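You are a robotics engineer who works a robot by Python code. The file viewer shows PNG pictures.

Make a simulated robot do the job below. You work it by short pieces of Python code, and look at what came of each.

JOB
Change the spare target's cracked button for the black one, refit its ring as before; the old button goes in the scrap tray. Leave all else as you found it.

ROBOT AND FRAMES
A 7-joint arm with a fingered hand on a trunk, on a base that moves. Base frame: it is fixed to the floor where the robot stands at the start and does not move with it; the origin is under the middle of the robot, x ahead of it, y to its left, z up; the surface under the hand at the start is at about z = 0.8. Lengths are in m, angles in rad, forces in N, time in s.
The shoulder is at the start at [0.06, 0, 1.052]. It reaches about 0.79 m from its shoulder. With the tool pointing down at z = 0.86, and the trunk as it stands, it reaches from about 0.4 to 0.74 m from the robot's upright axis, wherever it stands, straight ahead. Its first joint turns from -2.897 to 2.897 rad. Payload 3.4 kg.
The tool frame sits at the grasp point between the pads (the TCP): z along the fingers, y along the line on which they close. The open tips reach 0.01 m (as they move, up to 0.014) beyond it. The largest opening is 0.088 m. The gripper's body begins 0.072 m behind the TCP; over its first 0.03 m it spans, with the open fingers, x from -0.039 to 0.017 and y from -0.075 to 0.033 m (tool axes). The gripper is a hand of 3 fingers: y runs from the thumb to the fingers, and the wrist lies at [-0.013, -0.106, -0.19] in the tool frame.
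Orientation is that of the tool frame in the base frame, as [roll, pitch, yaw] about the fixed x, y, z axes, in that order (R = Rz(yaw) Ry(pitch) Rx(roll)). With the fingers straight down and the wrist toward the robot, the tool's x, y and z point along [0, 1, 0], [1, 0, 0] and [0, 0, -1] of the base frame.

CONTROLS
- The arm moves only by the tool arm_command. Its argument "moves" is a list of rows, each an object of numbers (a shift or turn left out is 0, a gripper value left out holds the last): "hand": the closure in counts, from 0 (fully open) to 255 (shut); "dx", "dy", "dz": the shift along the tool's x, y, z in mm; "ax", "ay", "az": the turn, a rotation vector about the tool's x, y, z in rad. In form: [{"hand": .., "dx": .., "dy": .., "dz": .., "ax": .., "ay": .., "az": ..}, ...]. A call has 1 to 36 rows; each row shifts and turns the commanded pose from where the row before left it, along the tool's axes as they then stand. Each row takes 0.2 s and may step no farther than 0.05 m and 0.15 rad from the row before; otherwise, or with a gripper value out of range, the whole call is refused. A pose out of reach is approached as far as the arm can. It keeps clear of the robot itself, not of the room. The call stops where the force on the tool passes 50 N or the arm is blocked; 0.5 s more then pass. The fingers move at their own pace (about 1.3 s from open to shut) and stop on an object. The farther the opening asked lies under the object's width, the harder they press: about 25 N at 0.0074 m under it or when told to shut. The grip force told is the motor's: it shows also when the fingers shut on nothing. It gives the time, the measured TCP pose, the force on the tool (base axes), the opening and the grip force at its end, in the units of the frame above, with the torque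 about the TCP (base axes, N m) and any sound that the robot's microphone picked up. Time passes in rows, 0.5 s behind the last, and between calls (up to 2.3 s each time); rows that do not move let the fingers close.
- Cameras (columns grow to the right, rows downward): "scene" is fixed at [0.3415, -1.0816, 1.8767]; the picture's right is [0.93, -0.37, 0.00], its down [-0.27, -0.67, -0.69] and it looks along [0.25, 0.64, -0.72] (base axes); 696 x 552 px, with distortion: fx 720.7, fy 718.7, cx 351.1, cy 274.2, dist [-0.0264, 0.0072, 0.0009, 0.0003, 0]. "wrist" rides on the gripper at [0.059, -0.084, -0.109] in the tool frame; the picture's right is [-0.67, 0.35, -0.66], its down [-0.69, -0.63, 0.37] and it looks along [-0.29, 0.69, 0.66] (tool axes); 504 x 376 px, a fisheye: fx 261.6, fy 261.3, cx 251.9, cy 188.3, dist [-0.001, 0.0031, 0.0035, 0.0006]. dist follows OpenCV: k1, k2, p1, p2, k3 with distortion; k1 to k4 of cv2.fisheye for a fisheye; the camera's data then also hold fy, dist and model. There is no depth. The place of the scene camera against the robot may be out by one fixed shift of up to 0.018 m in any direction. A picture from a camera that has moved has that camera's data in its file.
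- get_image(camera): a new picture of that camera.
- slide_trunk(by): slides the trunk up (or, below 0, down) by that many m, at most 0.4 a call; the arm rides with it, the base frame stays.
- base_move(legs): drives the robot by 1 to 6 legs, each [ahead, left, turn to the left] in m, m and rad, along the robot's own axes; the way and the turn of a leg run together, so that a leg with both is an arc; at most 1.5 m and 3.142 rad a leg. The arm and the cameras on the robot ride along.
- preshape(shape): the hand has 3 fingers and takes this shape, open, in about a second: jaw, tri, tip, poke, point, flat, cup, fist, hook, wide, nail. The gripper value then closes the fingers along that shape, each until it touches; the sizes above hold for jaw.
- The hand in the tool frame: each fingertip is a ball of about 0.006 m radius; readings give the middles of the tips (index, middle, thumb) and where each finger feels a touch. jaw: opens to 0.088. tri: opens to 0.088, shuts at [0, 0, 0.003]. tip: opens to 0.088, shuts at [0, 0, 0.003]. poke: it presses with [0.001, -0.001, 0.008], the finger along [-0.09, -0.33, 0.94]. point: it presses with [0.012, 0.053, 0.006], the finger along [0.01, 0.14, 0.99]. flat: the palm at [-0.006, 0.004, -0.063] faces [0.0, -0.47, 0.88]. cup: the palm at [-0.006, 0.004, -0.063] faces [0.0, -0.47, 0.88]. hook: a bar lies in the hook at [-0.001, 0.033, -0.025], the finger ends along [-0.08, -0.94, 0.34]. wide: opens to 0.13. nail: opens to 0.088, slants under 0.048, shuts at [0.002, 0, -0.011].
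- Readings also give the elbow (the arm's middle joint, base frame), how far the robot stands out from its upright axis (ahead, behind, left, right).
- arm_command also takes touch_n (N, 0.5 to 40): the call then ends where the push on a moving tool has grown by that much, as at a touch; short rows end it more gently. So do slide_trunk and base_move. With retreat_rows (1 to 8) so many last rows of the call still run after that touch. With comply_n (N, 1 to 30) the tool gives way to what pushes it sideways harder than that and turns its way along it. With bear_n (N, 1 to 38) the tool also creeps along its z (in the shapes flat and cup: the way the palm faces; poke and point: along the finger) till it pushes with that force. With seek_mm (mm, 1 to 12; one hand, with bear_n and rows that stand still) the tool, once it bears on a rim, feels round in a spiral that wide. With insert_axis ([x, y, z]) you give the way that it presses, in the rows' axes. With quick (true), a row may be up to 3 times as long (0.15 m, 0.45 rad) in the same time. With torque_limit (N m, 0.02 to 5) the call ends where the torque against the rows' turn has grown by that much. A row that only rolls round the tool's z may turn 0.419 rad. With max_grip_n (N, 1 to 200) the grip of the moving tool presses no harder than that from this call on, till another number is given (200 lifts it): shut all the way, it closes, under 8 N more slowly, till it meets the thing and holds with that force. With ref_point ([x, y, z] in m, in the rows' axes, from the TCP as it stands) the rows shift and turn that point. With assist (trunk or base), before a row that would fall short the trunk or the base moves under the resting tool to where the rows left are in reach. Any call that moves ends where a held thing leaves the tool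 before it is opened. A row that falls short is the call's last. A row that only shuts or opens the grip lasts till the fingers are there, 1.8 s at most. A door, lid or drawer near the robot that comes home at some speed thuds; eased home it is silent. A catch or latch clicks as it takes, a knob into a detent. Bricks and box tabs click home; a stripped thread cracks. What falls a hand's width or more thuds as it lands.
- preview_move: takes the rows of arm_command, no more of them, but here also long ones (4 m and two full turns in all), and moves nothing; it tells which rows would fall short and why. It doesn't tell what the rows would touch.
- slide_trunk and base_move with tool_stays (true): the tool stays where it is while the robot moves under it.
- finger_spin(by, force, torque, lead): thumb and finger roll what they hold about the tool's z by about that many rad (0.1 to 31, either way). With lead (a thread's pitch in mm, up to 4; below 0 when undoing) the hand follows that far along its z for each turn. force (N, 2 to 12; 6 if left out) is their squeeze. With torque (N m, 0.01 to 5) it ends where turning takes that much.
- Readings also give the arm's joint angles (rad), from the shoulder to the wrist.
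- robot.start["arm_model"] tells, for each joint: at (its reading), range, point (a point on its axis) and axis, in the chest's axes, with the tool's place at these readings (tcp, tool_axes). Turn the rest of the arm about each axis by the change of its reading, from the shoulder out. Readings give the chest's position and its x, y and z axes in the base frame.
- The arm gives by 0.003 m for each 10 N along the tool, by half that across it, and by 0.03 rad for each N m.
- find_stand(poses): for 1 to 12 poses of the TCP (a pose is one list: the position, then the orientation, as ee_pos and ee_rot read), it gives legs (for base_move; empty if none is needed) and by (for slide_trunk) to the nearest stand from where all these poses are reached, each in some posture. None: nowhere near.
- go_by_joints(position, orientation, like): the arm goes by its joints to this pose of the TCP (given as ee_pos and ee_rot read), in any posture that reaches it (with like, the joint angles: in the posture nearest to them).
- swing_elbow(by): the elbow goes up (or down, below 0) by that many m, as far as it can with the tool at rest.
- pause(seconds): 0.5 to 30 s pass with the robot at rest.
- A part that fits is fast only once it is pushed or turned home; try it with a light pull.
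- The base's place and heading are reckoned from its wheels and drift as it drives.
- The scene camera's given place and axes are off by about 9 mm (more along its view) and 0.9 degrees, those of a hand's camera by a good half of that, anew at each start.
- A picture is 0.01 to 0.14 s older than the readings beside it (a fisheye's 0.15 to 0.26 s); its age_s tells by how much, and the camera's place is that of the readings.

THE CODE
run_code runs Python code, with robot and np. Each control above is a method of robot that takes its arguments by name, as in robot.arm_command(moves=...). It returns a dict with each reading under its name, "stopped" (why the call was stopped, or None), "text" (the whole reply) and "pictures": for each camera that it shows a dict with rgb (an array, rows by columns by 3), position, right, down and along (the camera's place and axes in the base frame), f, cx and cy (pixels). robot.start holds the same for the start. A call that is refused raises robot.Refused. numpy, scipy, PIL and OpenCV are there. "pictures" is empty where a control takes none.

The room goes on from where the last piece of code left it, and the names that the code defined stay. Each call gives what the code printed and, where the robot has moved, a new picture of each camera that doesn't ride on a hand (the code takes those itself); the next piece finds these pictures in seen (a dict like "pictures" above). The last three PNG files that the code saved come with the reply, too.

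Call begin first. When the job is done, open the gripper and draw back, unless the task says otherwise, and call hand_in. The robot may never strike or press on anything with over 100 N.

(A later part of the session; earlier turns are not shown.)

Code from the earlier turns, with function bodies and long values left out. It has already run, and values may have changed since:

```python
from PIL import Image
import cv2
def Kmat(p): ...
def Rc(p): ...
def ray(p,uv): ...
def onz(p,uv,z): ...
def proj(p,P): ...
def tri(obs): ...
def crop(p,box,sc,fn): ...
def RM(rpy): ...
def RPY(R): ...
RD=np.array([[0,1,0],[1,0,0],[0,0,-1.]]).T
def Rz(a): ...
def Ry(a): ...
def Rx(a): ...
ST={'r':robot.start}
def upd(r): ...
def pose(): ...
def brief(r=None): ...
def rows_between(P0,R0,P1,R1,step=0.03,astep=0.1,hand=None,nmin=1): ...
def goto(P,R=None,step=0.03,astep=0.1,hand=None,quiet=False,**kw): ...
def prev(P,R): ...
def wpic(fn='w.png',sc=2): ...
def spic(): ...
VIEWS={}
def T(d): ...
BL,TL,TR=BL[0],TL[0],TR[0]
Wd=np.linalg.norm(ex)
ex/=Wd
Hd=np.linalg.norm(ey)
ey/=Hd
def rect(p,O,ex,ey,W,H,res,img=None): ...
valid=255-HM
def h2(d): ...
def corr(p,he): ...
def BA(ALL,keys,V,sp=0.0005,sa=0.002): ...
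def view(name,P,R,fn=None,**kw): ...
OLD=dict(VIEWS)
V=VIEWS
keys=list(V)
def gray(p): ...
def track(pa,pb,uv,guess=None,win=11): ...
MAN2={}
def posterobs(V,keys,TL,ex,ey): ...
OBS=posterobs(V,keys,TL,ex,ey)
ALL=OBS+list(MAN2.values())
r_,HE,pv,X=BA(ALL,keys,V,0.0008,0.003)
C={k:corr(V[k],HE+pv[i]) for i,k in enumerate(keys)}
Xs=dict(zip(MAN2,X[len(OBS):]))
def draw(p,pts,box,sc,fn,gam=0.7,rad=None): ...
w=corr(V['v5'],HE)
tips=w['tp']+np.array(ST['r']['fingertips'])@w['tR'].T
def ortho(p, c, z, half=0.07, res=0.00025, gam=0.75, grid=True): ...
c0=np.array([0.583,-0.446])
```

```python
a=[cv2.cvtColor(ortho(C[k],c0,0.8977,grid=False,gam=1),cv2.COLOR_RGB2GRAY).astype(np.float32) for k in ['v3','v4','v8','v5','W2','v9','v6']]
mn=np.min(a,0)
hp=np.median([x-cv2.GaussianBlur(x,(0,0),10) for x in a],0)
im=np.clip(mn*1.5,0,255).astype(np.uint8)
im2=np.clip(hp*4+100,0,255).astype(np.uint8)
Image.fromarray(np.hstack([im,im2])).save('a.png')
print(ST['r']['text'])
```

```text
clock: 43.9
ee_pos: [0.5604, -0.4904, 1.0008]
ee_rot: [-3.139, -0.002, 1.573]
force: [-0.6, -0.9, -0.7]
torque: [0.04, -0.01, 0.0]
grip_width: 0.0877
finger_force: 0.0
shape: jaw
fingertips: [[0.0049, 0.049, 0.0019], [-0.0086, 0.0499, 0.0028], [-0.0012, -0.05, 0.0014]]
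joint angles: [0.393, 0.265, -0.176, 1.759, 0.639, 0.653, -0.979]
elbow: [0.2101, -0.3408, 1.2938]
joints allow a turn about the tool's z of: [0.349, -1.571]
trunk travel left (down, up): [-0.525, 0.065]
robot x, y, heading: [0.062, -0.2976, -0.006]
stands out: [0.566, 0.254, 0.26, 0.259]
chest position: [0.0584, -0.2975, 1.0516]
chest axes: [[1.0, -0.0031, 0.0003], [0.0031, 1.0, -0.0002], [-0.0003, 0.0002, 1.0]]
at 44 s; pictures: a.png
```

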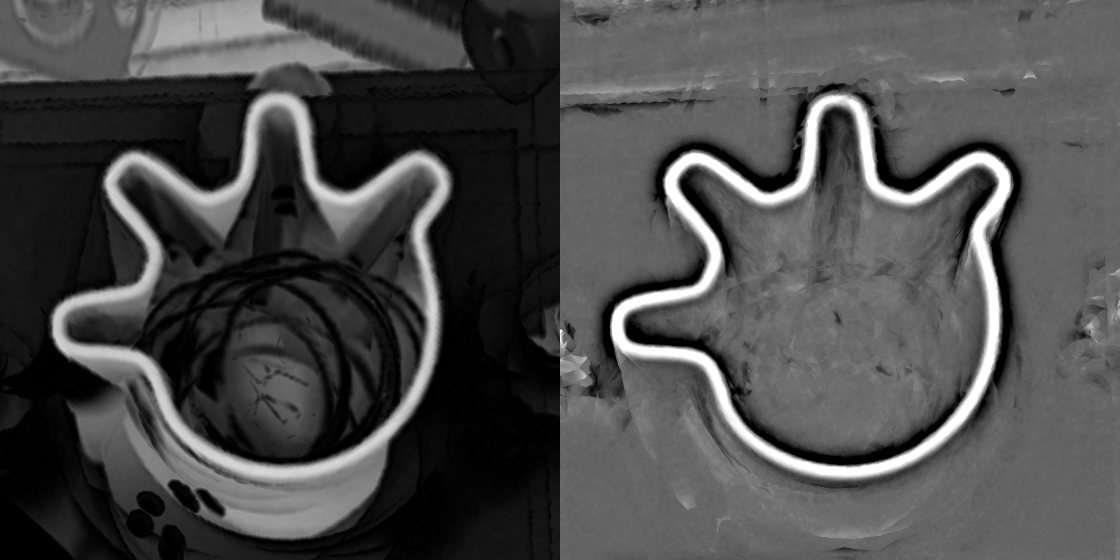

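```python
from scipy import ndimage as ndi
m=(hp>18).astype(np.uint8); lab,n=ndi.label(m); big=np.argmax(np.bincount(lab.ravel())[1:])+1
rim=lab==big; fill=ndi.binary_fill_holes(rim); print(rim.sum(),fill.sum())
D=ndi.distance_transform_edt(~fill)*0.00025
def px(P): return (c0[1]+0.07-P[1])/0.00025,(c0[0]+0.07-P[0])/0.00025
def dist(P):
    u,v=px(P); return ndi.map_coordinates(D,[[v],[u]],order=1,mode='nearest')[0]
def contact(c,yaw,off,sgn,r=0.006):
    d=np.array([np.cos(yaw),np.sin(yaw)]);l=np.array([-d[1],d[0]])
    for t in np.arange(0.065,0.02,-0.0002):
        P=c+sgn*t*d+off*l
        if dist(P)<=r: break
    e=0.0005; g=np.array([dist(P+[e,0])-dist(P-[e,0]),dist(P+[0,e])-dist(P-[0,e])]); g/=np.linalg.norm(g)+1e-9
    return t,np.degrees(np.arctan2(sgn*g@l,sgn*g@d)),P
cb=np.array([0.572,-0.4465])
for yd in (-70,-65,-60,-30,-25,-20,20,25,30,35,60,65,70):
    for lo in (-0.002,0,0.002):
        y=np.radians(yd); c=cb+lo*np.array([-np.sin(y),np.cos(y)])
        a1=contact(c,y,0.005,1);a2=contact(c,y,-0.009,1);a3=contact(c,y,-0.001,-1)
        print(yd,lo,' idx %.4f %4.0f  mid %.4f %4.0f  th %.4f %4.0f'%(a1[0],a1[1],a2[0],a2[1],a3[0],a3[1]))
RIMFILL=fill;RIM=rim
```

```text
16689 92987
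-70 -0.002  idx 0.0464   -1  mid 0.0440  -15  th 0.0418   -1
-70 0  idx 0.0466   -6  mid 0.0446  -17  th 0.0418   13
-70 0.002  idx 0.0488  -62  mid 0.0450  -20  th 0.0450   68
-65 -0.002  idx 0.0498  -61  mid 0.0442  -24  th 0.0422   -2
-65 0  idx 0.0524  -51  mid 0.0448  -14  th 0.0420   -6
-65 0.002  idx 0.0546  -52  mid 0.0454  -15  th 0.0418   -7
-60 -0.002  idx 0.0562  -49  mid 0.0446  -19  th 0.0428   -3
-60 0  idx 0.0580  -35  mid 0.0452  -20  th 0.0426  -14
-60 0.002  idx 0.0594  -25  mid 0.0458  -20  th 0.0422  -10
-30 -0.002  idx 0.0474   71  mid 0.0612    3  th 0.0438   -2
-30 0  idx 0.0422   64  mid 0.0610   10  th 0.0440    3
-30 0.002  idx 0.0412    1  mid 0.0602   22  th 0.0438   -2
-25 -0.002  idx 0.0416    4  mid 0.0590   21  th 0.0440    5
-25 0  idx 0.0434  -56  mid 0.0580   36  th 0.0440    2
-25 0.002  idx 0.0464  -53  mid 0.0564   48  th 0.0440   -8
-20 -0.002  idx 0.0470  -60  mid 0.0548   42  th 0.0440    6
-20 0  idx 0.0512  -60  mid 0.0526   51  th 0.0440    2
-20 0.002  idx 0.0542  -58  mid 0.0498   55  th 0.0440    0
20 -0.002  idx 0.0426    3  mid 0.0600   22  th 0.0444    7
20 0  idx 0.0446  -54  mid 0.0590   30  th 0.0444    1
20 0.002  idx 0.0476  -55  mid 0.0576   45  th 0.0444   -3
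25 -0.002  idx 0.0484  -56  mid 0.0558   46  th 0.0444    8
25 0  idx 0.0518  -62  mid 0.0538   51  th 0.0444   -5
25 0.002  idx 0.0548  -51  mid 0.0510   61  th 0.0444    2
30 -0.002  idx 0.0566  -57  mid 0.0494   60  th 0.0442    3
30 0  idx 0.0590  -41  mid 0.0464   55  th 0.0444    3
30 0.002  idx 0.0606  -34  mid 0.0438   49  th 0.0444    2
35 -0.002  idx 0.0618  -26  mid 0.0432   45  th 0.0444    3
35 0  idx 0.0624  -17  mid 0.0418  -13  th 0.0444   -1
35 0.002  idx 0.0630  -11  mid 0.0438  -70  th 0.0444   -1
60 -0.002  idx 0.0472   69  mid 0.0626    3  th 0.0446    4
60 0  idx 0.0424   22  mid 0.0626    7  th 0.0448    3
60 0.002  idx 0.0422  -20  mid 0.0620   27  th 0.0448   -4
65 -0.002  idx 0.0426   -5  mid 0.0604   25  th 0.0446    4
65 0  idx 0.0450  -57  mid 0.0596   29  th 0.0448   -1
65 0.002  idx 0.0482  -54  mid 0.0578   43  th 0.0446   -0
70 -0.002  idx 0.0490  -61  mid 0.0564   36  th 0.0448    6
70 0  idx 0.0524  -56  mid 0.0538   68  th 0.0448   -1
70 0.002  idx 0.0552  -50  mid 0.0504   61  th 0.0448   -2
at 44 s; pictures: none, as the robot has not moved
```

```python
def hand(h,n=1,**kw): return upd(robot.arm_command(moves=[{'hand':h}]*n,**kw))
goto([0.52,-0.20,1.02],Rz(-0.38)@RD)
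tiles=[];tw=[]
for sh in ['jaw','tip','tri','wide']:
    upd(robot.preshape(shape=sh)); row=[]
    for h in (0,45,100,160):
        r=hand(h,2); print(sh,h,r['grip_width'],r['fingertips'])
        s=spic(); uv=proj(s,r['ee_pos'])[0].astype(int)
        row.append(np.array(Image.fromarray(s['rgb']).crop((uv[0]-55,uv[1]-60,uv[0]+55,uv[1]+20)).resize((385,280),Image.BICUBIC)))
        if h==45: tw.append(wpic(None)['rgb'])
    hand(0)
    tiles.append(np.hstack(row))
Image.fromarray(np.vstack(tiles)).save('a.png')
Image.fromarray(np.vstack([np.hstack(tw[:2]),np.hstack(tw[2:])])).save('b.png')
```

```text
t 47.2 pos [0.5214, -0.2001, 1.02] rot [3.138, 0.003, 1.19] F [0.0, 0.0, 0.6] T [0.01, 0.01, 0.0] w 0.0877 ff 0.0 stop None
   joints allow a turn about the tool's z of : [2.094, -0.349]
jaw 0 0.0877 [[0.0049, 0.049, 0.0019], [-0.0086, 0.0499, 0.0028], [-0.0012, -0.05, 0.0014]]
jaw 45 0.0738 [[0.0047, 0.0418, 0.0032], [-0.01, 0.0423, 0.0025], [-0.0002, -0.0428, 0.003]]
jaw 100 0.0531 [[0.0055, 0.0335, 0.0044], [-0.0097, 0.0317, 0.0027], [-0.001, -0.033, 0.0026]]
jaw 160 0.033 [[0.0051, 0.0219, 0.0025], [-0.0088, 0.0212, 0.0035], [-0.0002, -0.0217, 0.0021]]
tip 0 0.0876 [[0.0008, 0.0486, 0.0022], [-0.0074, -0.0031, -0.0391], [0.0001, -0.0503, 0.0004]]
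tip 45 0.048 [[0.0007, 0.0237, 0.0055], [-0.0082, -0.003, -0.0423], [-0.0004, -0.0269, 0.005]]
tip 100 0.0555 [[-0.0002, 0.0319, 0.0044], [-0.0076, -0.0032, -0.039], [-0.0001, -0.0332, 0.0034]]
tip 160 0.03 [[0.0001, 0.0218, 0.0043], [-0.0076, -0.0032, -0.039], [-0.0005, -0.0234, 0.0026]]
tri 0 0.087 [[0.0072, 0.0479, 0.0034], [-0.0073, 0.0502, 0.0038], [0.0006, -0.0496, 0.0016]]
tri 45 0.0749 [[0.0074, 0.0421, 0.004], [-0.0068, 0.0415, 0.004], [-0.0001, -0.0428, 0.0027]]
tri 100 0.0536 [[0.0074, 0.0328, 0.004], [-0.0071, 0.0323, 0.0034], [-0.0003, -0.0329, 0.0019]]
tri 160 0.0331 [[0.0061, 0.0219, 0.003], [-0.0069, 0.0222, 0.0026], [-0.0003, -0.0232, 0.0016]]
wide 0 0.1295 [[0.005, 0.07, -0.0122], [-0.0093, 0.0706, -0.0107], [0.0003, -0.0711, -0.0131]]
wide 45 0.1089 [[0.0054, 0.0587, -0.0037], [-0.0092, 0.0585, -0.0026], [0.0003, -0.0602, -0.0046]]
wide 100 0.0798 [[0.0051, 0.0445, 0.0034], [-0.0092, 0.0451, 0.0031], [0.0, -0.045, 0.0033]]
wide 160 0.0486 [[0.0057, 0.0309, 0.0041], [-0.0095, 0.0303, 0.0039], [0.0002, -0.0315, 0.0027]]
at 80 s; pictures: scene, a.png, b.png
```

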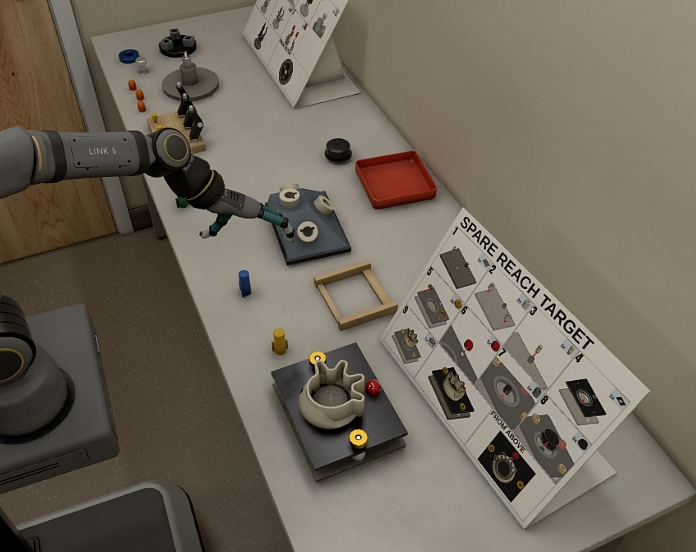

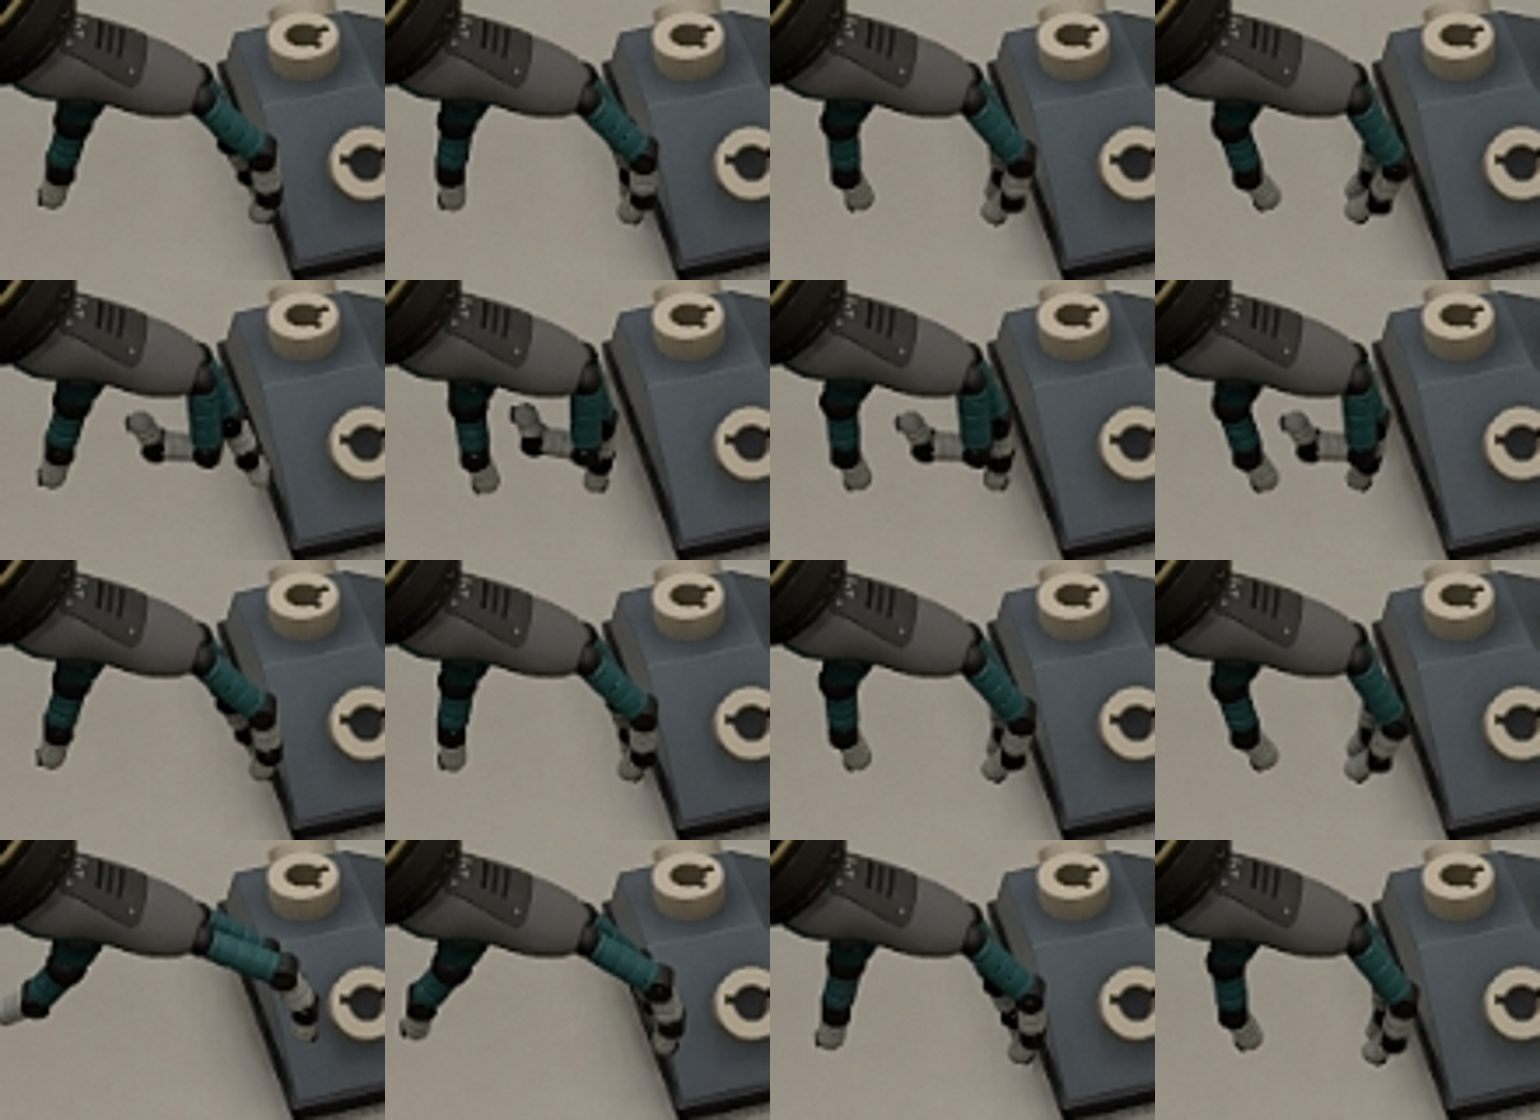

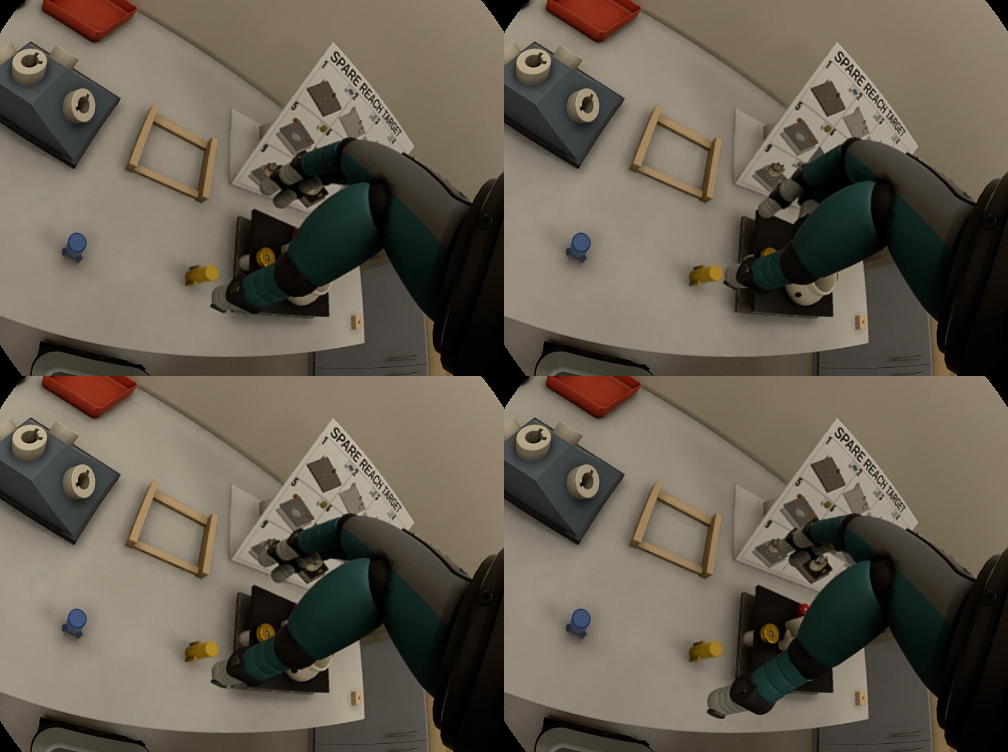

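```python
pts=[]
for a_ in (160,180,205,225,250):
    for z in np.arange(0.8977,0.865,-0.005):
        pts.append([cb[0]+0.0385*np.cos(np.radians(a_)),cb[1]+0.0385*np.sin(np.radians(a_)),z])
pts=np.array(pts)
i1=draw(C['v6'],pts,(40,180,190,345),5,None,rad=0.0005);i2=draw(C['v8'],pts,(70,170,220,335),5,None,rad=0.0005)
Image.fromarray(np.hstack([i1,i2])).save('a.png')
for yd in (25.5,70.5): prev([0.574,-0.443,0.89],Rz(np.radians(yd))@RD)
```

```text
every row is in reach
fingertips at the last pose, as now bent (base frame): [[0.634, -0.407, 0.901], [0.641, -0.419, 0.9], [0.509, -0.472, 0.901]]
every row is in reach
fingertips at the last pose, as now bent (base frame): [[0.592, -0.374, 0.901], [0.605, -0.378, 0.9], [0.549, -0.509, 0.901]]
at 80 s; pictures: scene, a.png
```

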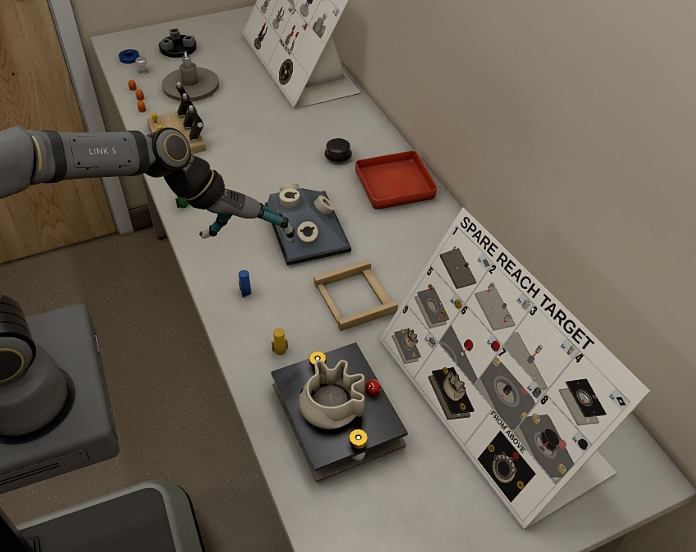

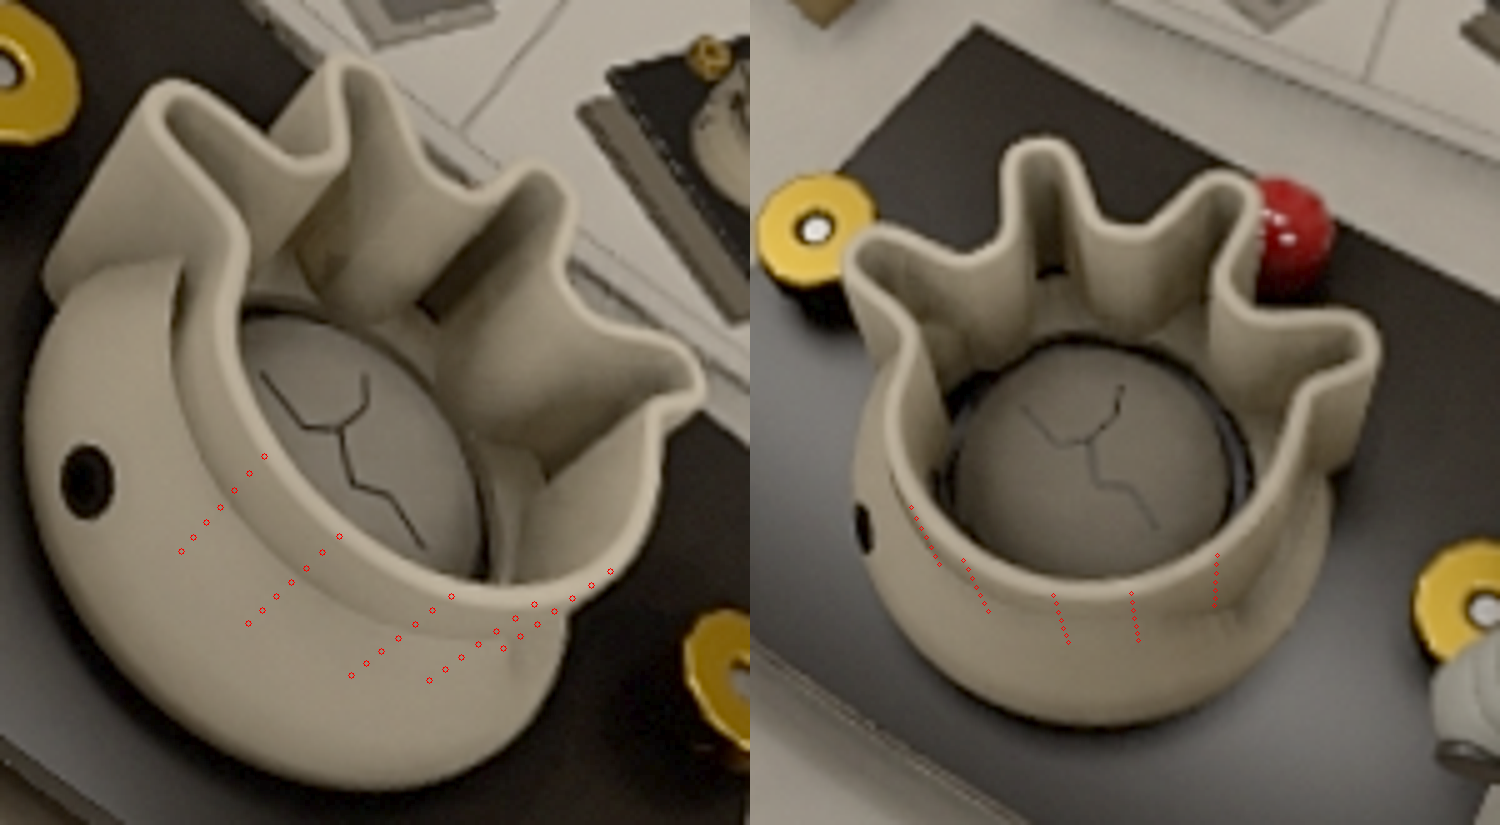

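```python
view('L1',[0.52,-0.12,1.02],RD,'w.png')
view('L2',[0.50,0.02,1.02],Rz(0.3)@RD,'b.png')
def cam(k): return corr(VIEWS[k],HE)
i1=ortho(cam('L1'),(0.62,-0.03),0.812,half=0.25,res=0.0007,grid=False);i2=ortho(cam('L2'),(0.62,-0.03),0.812,half=0.25,res=0.0007,grid=False)
for im in (i1,i2):
    for x in np.arange(0.4,0.87,0.05):
        for y in np.arange(-0.25,0.22,0.05):
            cv2.circle(im,(int((0.22-y)/0.0007),int((0.87-x)/0.0007)),2,(255,0,0) if abs(y)<1e-6 or abs(x-0.5)<1e-6 else (0,160,0),-1)
Image.fromarray(np.hstack([i1,i2])).save('a.png')
```

```text
t 82.6 pos [0.5193, -0.12, 1.0196] rot [3.14, -0.004, 1.57] F [0.4, 0.4, 0.0] T [0.04, 0.0, 0.01] w 0.1294 ff 0.2 stop None
   mean force : [0.05, 0.11, 0.12]
t 85.1 pos [0.4998, 0.0191, 1.0186] rot [3.141, 0.0, 1.867] F [0.4, 0.8, -1.1] T [0.01, -0.04, -0.02] w 0.1294 ff 0.0 stop None
   mean force : [0.05, 0.21, -0.13]
at 85 s; pictures: scene, w.png, b.png, a.png
```

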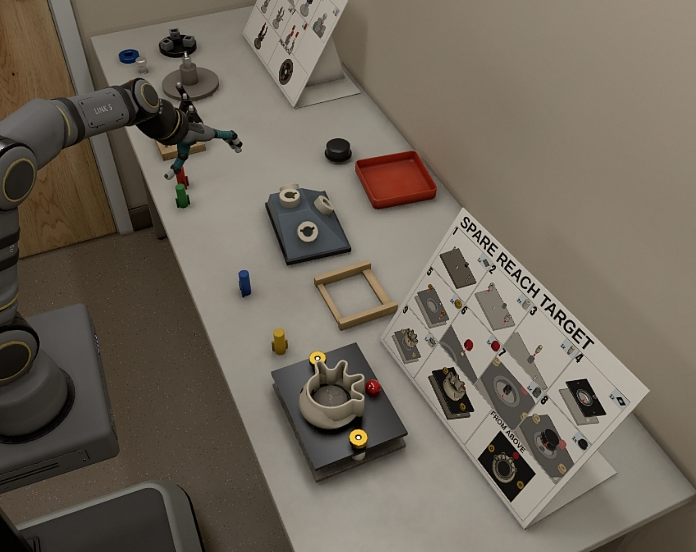

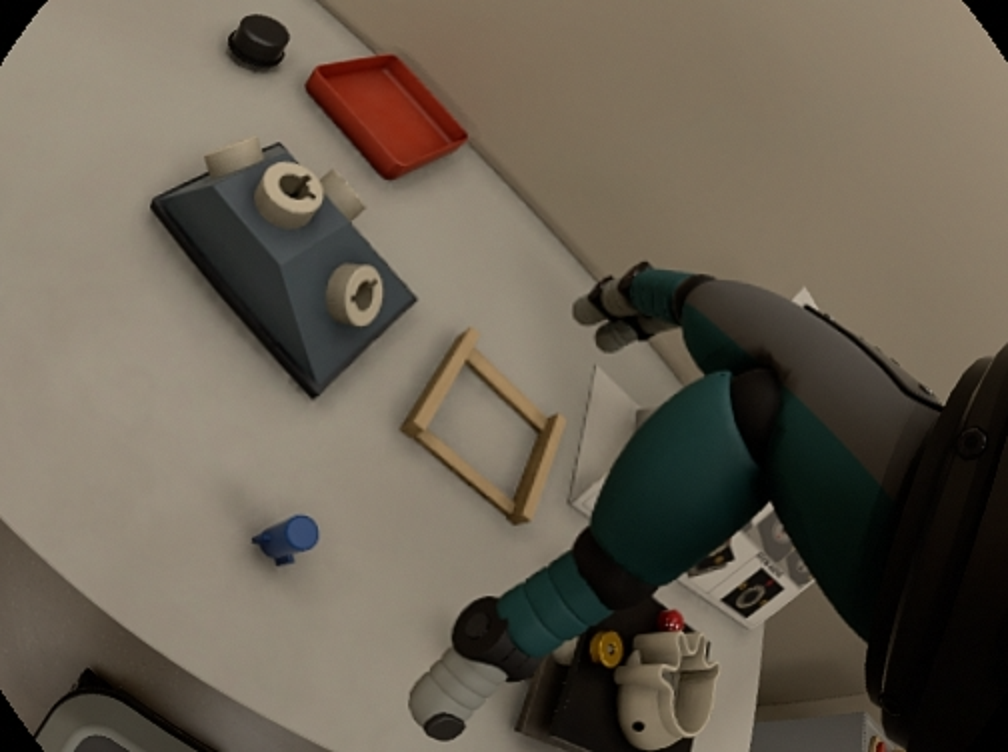

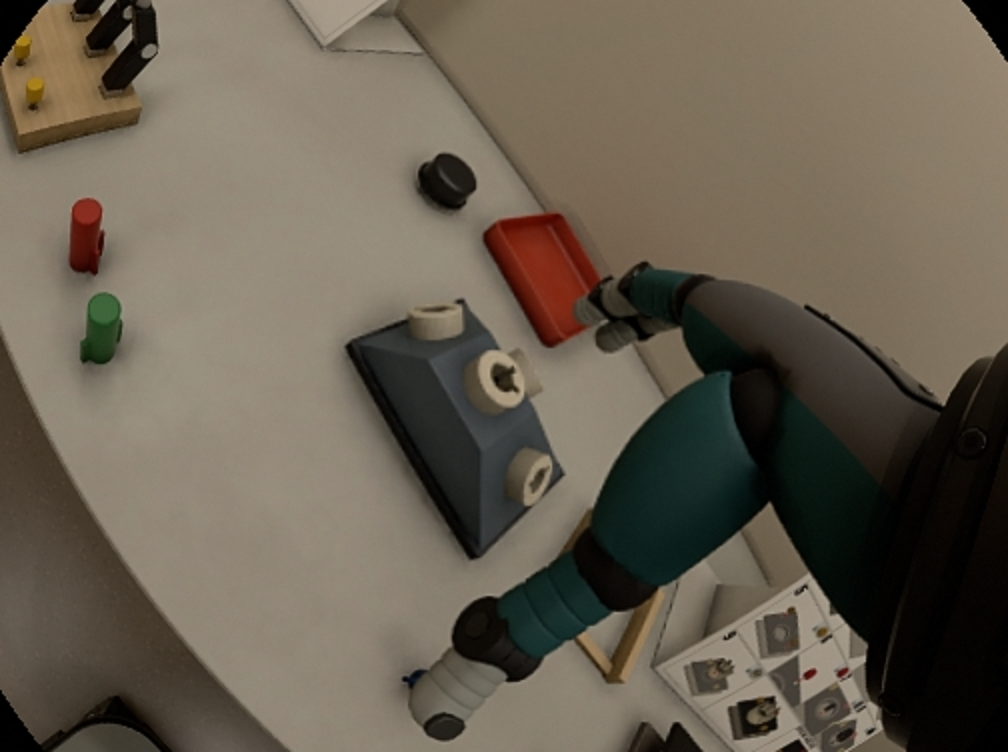

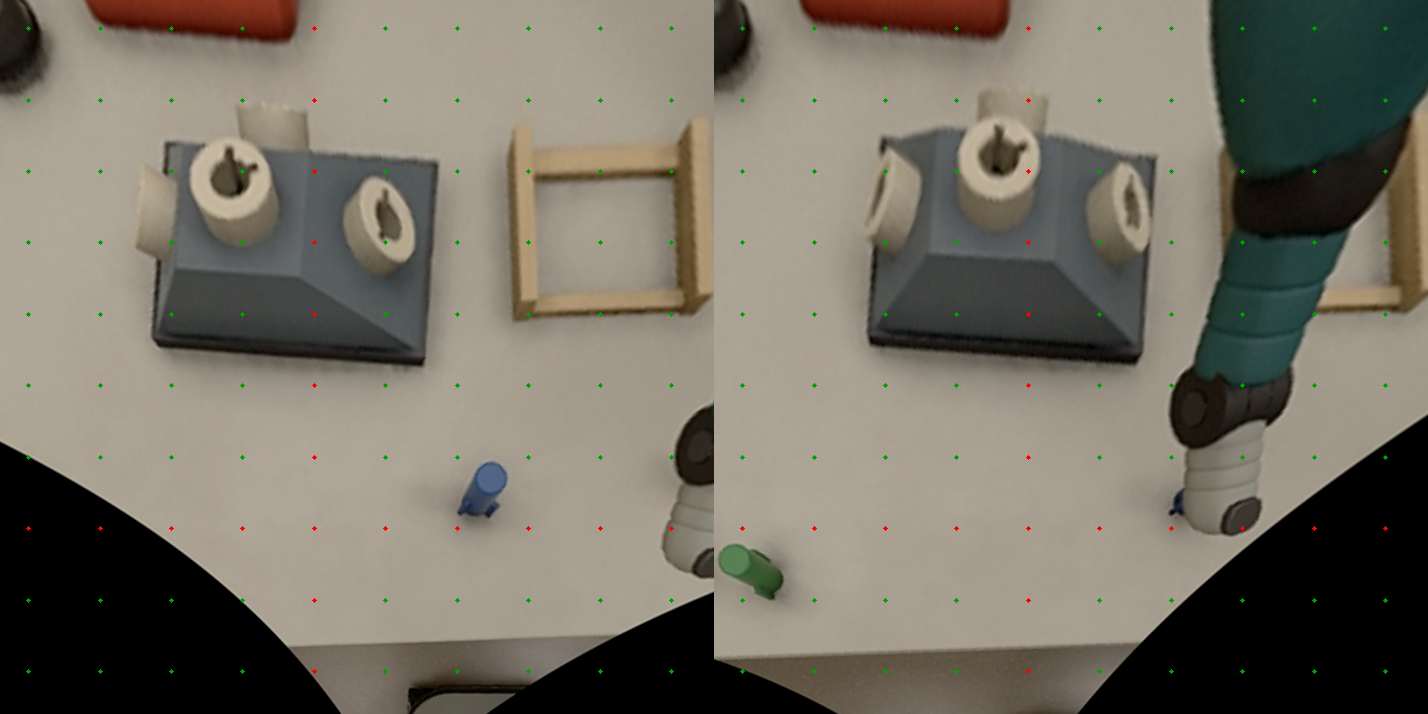

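```python
print(tri([(cam('L1'),(156.5,200)),(cam('L2'),(237,279.5))]), tri([(cam('L1'),(131.5,16)),(cam('L2'),(227,87))]))
YR=np.radians(70.5); RR=Rz(YR)@RD; dR=np.array([np.cos(YR),np.sin(YR),0])
print(contact(cb,YR,0.0051,1),contact(cb,YR,-0.0092,1),contact(cb,YR,0,-1))
PG=np.r_[cb,0.8905]+0.004*dR
goto([0.56,-0.40,1.02],RR,hand=45)
view('g0',PG+[0,0,0.045],RR,None,step=0.015)
ys,xs=np.nonzero(RIM[::1,::1]); sel=np.random.default_rng(0).choice(len(xs),10)
cnt=max(cv2.findContours(RIMFILL.astype(np.uint8),cv2.RETR_EXTERNAL,cv2.CHAIN_APPROX_NONE)[0],key=len)[:,0,:][::12]
RIMP=np.c_[c0[0]+0.07-cnt[:,1]*0.00025,c0[1]+0.07-cnt[:,0]*0.00025,np.full(len(cnt),0.8977)]
draw(cam('g0'),np.vstack([RIMP,Xs['nutL'],Xs['nutR']]),(60,100,340,376),4,'a.png')
```

```text
(array([ 0.6134, -0.0764,  0.816 ]), [array([ 0.6, -1.2]), array([-0.7,  0.9])]) (array([0.8454, 0.2237, 0.8331]), [array([ 0.3, -0.5]), array([-0.4,  0.4])])
(np.float64(0.05339999999999967), np.float64(-56.21772649519186), array([ 0.585 , -0.3945])) (np.float64(0.053199999999999664), np.float64(62.23381630725607), array([ 0.5984, -0.3994])) (np.float64(0.044799999999999424), np.float64(-2.3596788217114697), array([ 0.557 , -0.4887]))
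t 89.5 pos [0.5621, -0.3966, 1.021] rot [-3.141, -0.002, 2.801] F [0.0, 0.4, 0.6] T [0.01, -0.02, 0.01] w 0.106 ff 0.0 stop None
   joints allow a turn about the tool's z of : [1.396, -0.873]
t 92.4 pos [0.5725, -0.4433, 0.9354] rot [-3.141, -0.003, 2.801] F [-0.4, 0.2, 0.3] T [0.0, 0.03, 0.04] w 0.106 ff 0.0 stop None
   mean force : [0.13, -0.08, -0.07]
at 92 s; pictures: scene, a.png
```

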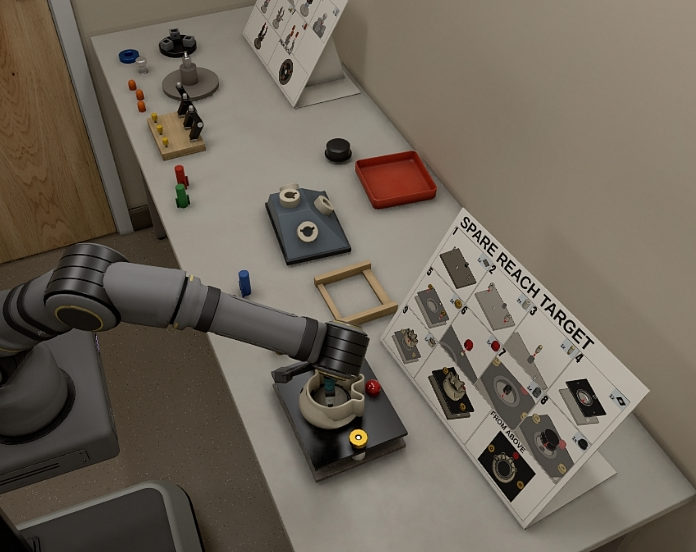

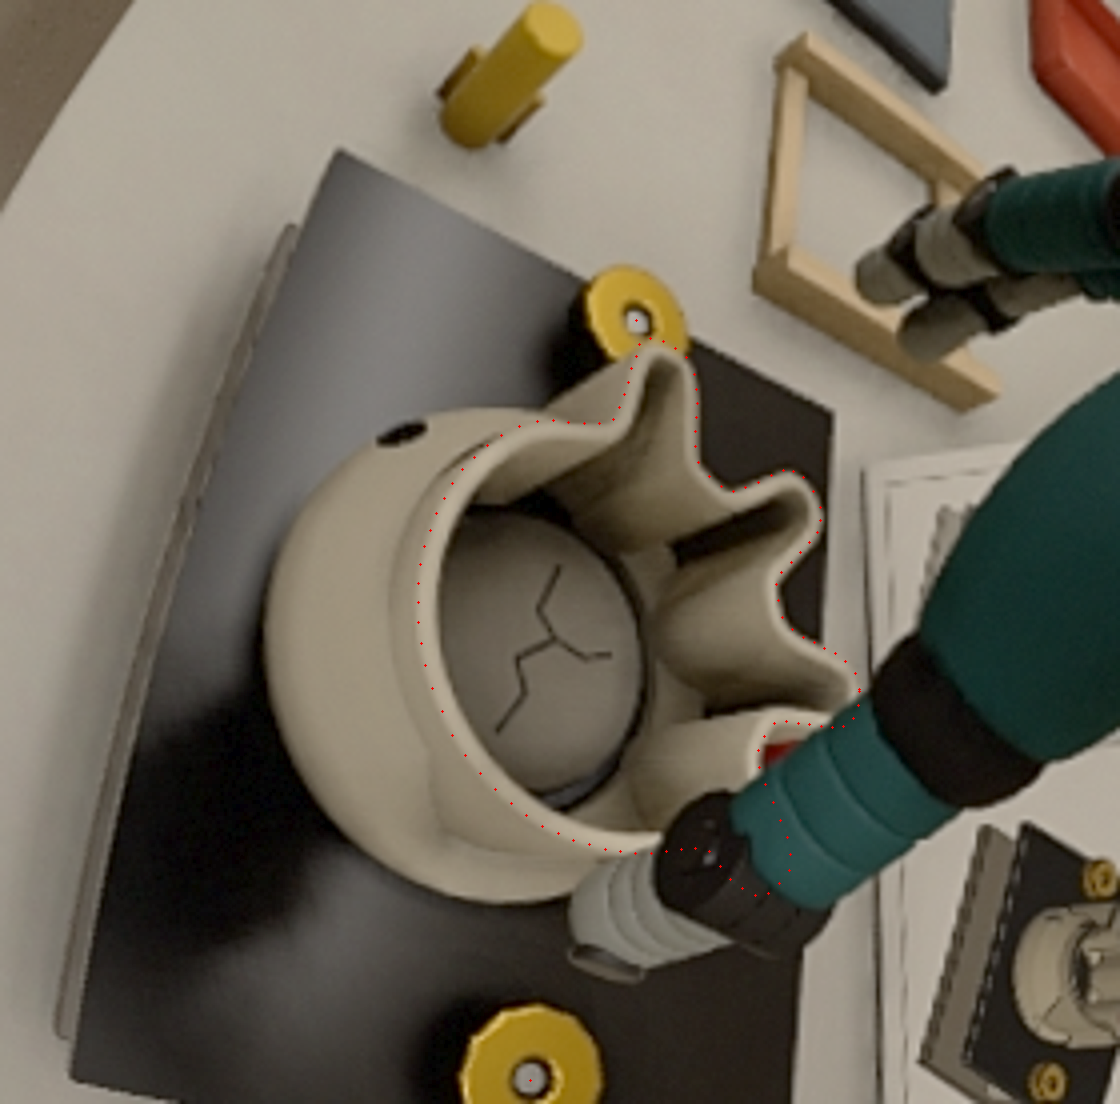

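```python
r=goto(PG,RR,step=0.008,touch_n=4)
view('g1',None,None,None)
draw(cam('g1'),np.vstack([RIMP,Xs['nutL']]),(100,80,380,376),4,'a.png')
print(ST['r']['text'])
```

```text
t 94.7 pos [0.5737, -0.4432, 0.8918] rot [3.141, 0.007, 2.803] F [-0.3, -0.2, 0.1] T [0.0, -0.04, -0.01] w 0.106 ff 0.0 stop None
   joints allow a turn about the tool's z of : [4.189, -0.873]
t 95.7 pos [0.5741, -0.4431, 0.8915] rot [-3.14, 0.007, 2.803] F [-0.3, -0.4, -0.4] T [-0.05, 0.01, -0.02] w 0.106 ff 0.1 stop None
   mean force : [0.14, -0.19, 0.07]
clock: 95.7
ee_pos: [0.5741, -0.4431, 0.8915]
ee_rot: [-3.14, 0.007, 2.803]
force: [-0.3, -0.4, -0.4]
mean force: [0.14, -0.19, 0.07]
torque: [-0.05, 0.01, -0.02]
grip_width: 0.106
finger_force: 0.1
shape: wide
fingertips: [[0.0051, 0.0593, -0.0032], [-0.0084, 0.0591, -0.0026], [-0.0001, -0.06, -0.004]]
joint angles: [0.675, 0.824, 0.243, 1.285, 0.494, 1.204, -1.953]
elbow: [0.2914, -0.4245, 1.2057]
trunk travel left (down, up): [-0.525, 0.065]
robot x, y, heading: [0.062, -0.2976, -0.006]
stands out: [0.557, 0.254, 0.26, 0.308]
chest position: [0.0595, -0.2971, 1.0506]
chest axes: [[1.0, -0.0031, 0.0001], [0.0031, 1.0, -0.0001], [-0.0001, 0.0001, 1.0]]
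at 96 s; pictures: scene, a.png
```

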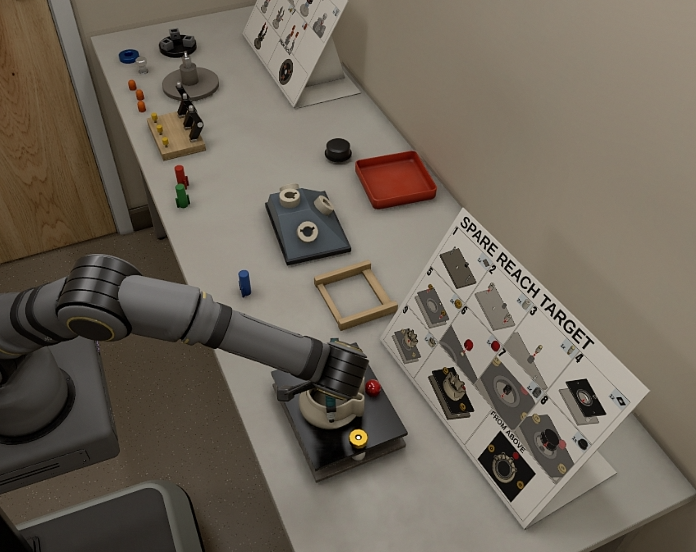

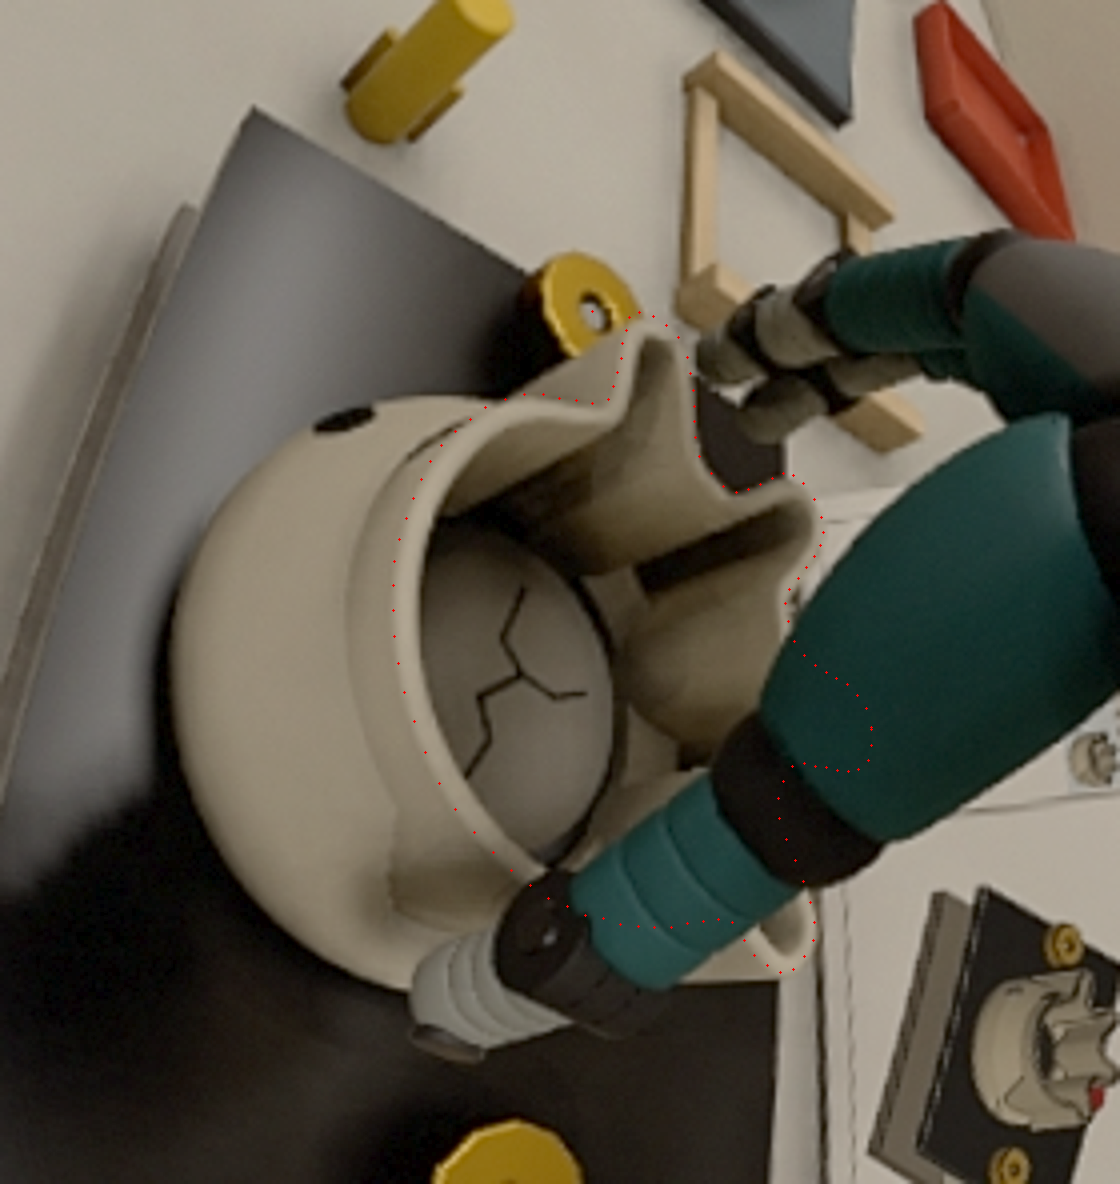

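```python
def mv(rows,**kw):
    r=upd(robot.arm_command(moves=rows,**kw)); brief(r); return r
mv([{'dz':2.0}],touch_n=4)
r=mv([{'hand':255},{},{},{}],max_grip_n=6)
print(r['text'])
r=mv([{'hand':255},{},{},{}],max_grip_n=16)
view('g2',None,None,None)
draw(cam('g2'),np.vstack([RIMP,Xs['nutL']]),(100,80,380,376),4,'a.png')
print(ST['r']['text'])
```

```text
t 96.6 pos [0.5748, -0.4436, 0.8897] rot [-3.14, 0.007, 2.801] F [0.2, 0.2, -0.5] T [0.01, -0.03, 0.0] w 0.106 ff 0.0 stop None
   joints allow a turn about the tool's z of : [4.189, -0.873]
t 99.0 pos [0.5752, -0.4428, 0.8898] rot [-3.138, 0.003, 2.799] F [1.5, 1.4, 0.2] T [-0.08, 0.02, -0.06] w 0.0806 ff 5.9 stop None
   mean force : [0.79, 0.41, 0.65]
   touch : [[0.0067, 0.0413, -0.0022], [-0.0093, 0.0394, 0.0039], [0.0012, -0.044, -0.0064]]
   joints allow a turn about the tool's z of : [4.189, -0.873]
clock: 99.0
ee_pos: [0.5752, -0.4428, 0.8898]
ee_rot: [-3.138, 0.003, 2.799]
force: [1.5, 1.4, 0.2]
mean force: [0.79, 0.41, 0.65]
torque: [-0.08, 0.02, -0.06]
grip_width: 0.0806
finger_force: 5.9
shape: wide
fingertips: [[0.0051, 0.0442, 0.0032], [-0.0087, 0.0434, 0.0046], [0.0001, -0.0516, 0.0013]]
touch: [[0.0067, 0.0413, -0.0022], [-0.0093, 0.0394, 0.0039], [0.0012, -0.044, -0.0064]]
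joint angles: [0.675, 0.826, 0.243, 1.285, 0.492, 1.201, -1.951]
elbow: [0.2886, -0.4252, 1.2039]
joints allow a turn about the tool's z of: [4.189, -0.873]
trunk travel left (down, up): [-0.525, 0.065]
robot x, y, heading: [0.062, -0.2976, -0.006]
stands out: [0.557, 0.254, 0.26, 0.309]
chest position: [0.0596, -0.297, 1.0507]
chest axes: [[1.0, -0.0032, 0.0], [0.0032, 1.0, -0.0002], [0.0, 0.0002, 1.0]]
t 99.9 pos [0.5752, -0.4427, 0.8896] rot [-3.14, 0.003, 2.799] F [2.1, 0.5, 0.7] T [-0.05, 0.03, -0.11] w 0.0756 ff 16.2 stop None
   mean force : [1.46, 0.99, 0.61]
   touch : [[0.0065, 0.0402, -0.0013], [-0.0087, 0.0391, 0.0033], [-0.0001, -0.0443, -0.0052]]
   joints allow a turn about the tool's z of : [4.189, -0.873]
t 100.9 pos [0.5752, -0.4427, 0.8896] rot [-3.14, 0.003, 2.799] F [1.1, 0.5, -0.4] T [-0.03, 0.03, -0.02] w 0.0756 ff 16.0 stop None
   mean force : [1.55, 0.39, 0.77]
   touch : [[0.0063, 0.04, -0.0003], [-0.0088, 0.0396, 0.0031], [-0.0002, -0.0434, -0.0063]]
clock: 100.9
ee_pos: [0.5752, -0.4427, 0.8896]
ee_rot: [-3.14, 0.003, 2.799]
force: [1.1, 0.5, -0.4]
mean force: [1.55, 0.39, 0.77]
torque: [-0.03, 0.03, -0.02]
grip_width: 0.0756
finger_force: 16.0
shape: wide
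fingertips: [[0.0045, 0.0426, 0.0026], [-0.0095, 0.0429, 0.0029], [-0.0005, -0.0492, 0.0011]]
touch: [[0.0063, 0.04, -0.0003], [-0.0088, 0.0396, 0.0031], [-0.0002, -0.0434, -0.0063]]
joint angles: [0.677, 0.826, 0.243, 1.285, 0.494, 1.203, -1.953]
elbow: [0.2914, -0.4267, 1.2058]
trunk travel left (down, up): [-0.525, 0.065]
robot x, y, heading: [0.062, -0.2976, -0.006]
stands out: [0.557, 0.254, 0.26, 0.309]
chest position: [0.0596, -0.297, 1.0506]
chest axes: [[1.0, -0.0031, 0.0], [0.0031, 1.0, -0.0001], [0.0, 0.0001, 1.0]]
at 101 s; pictures: scene, a.png
```

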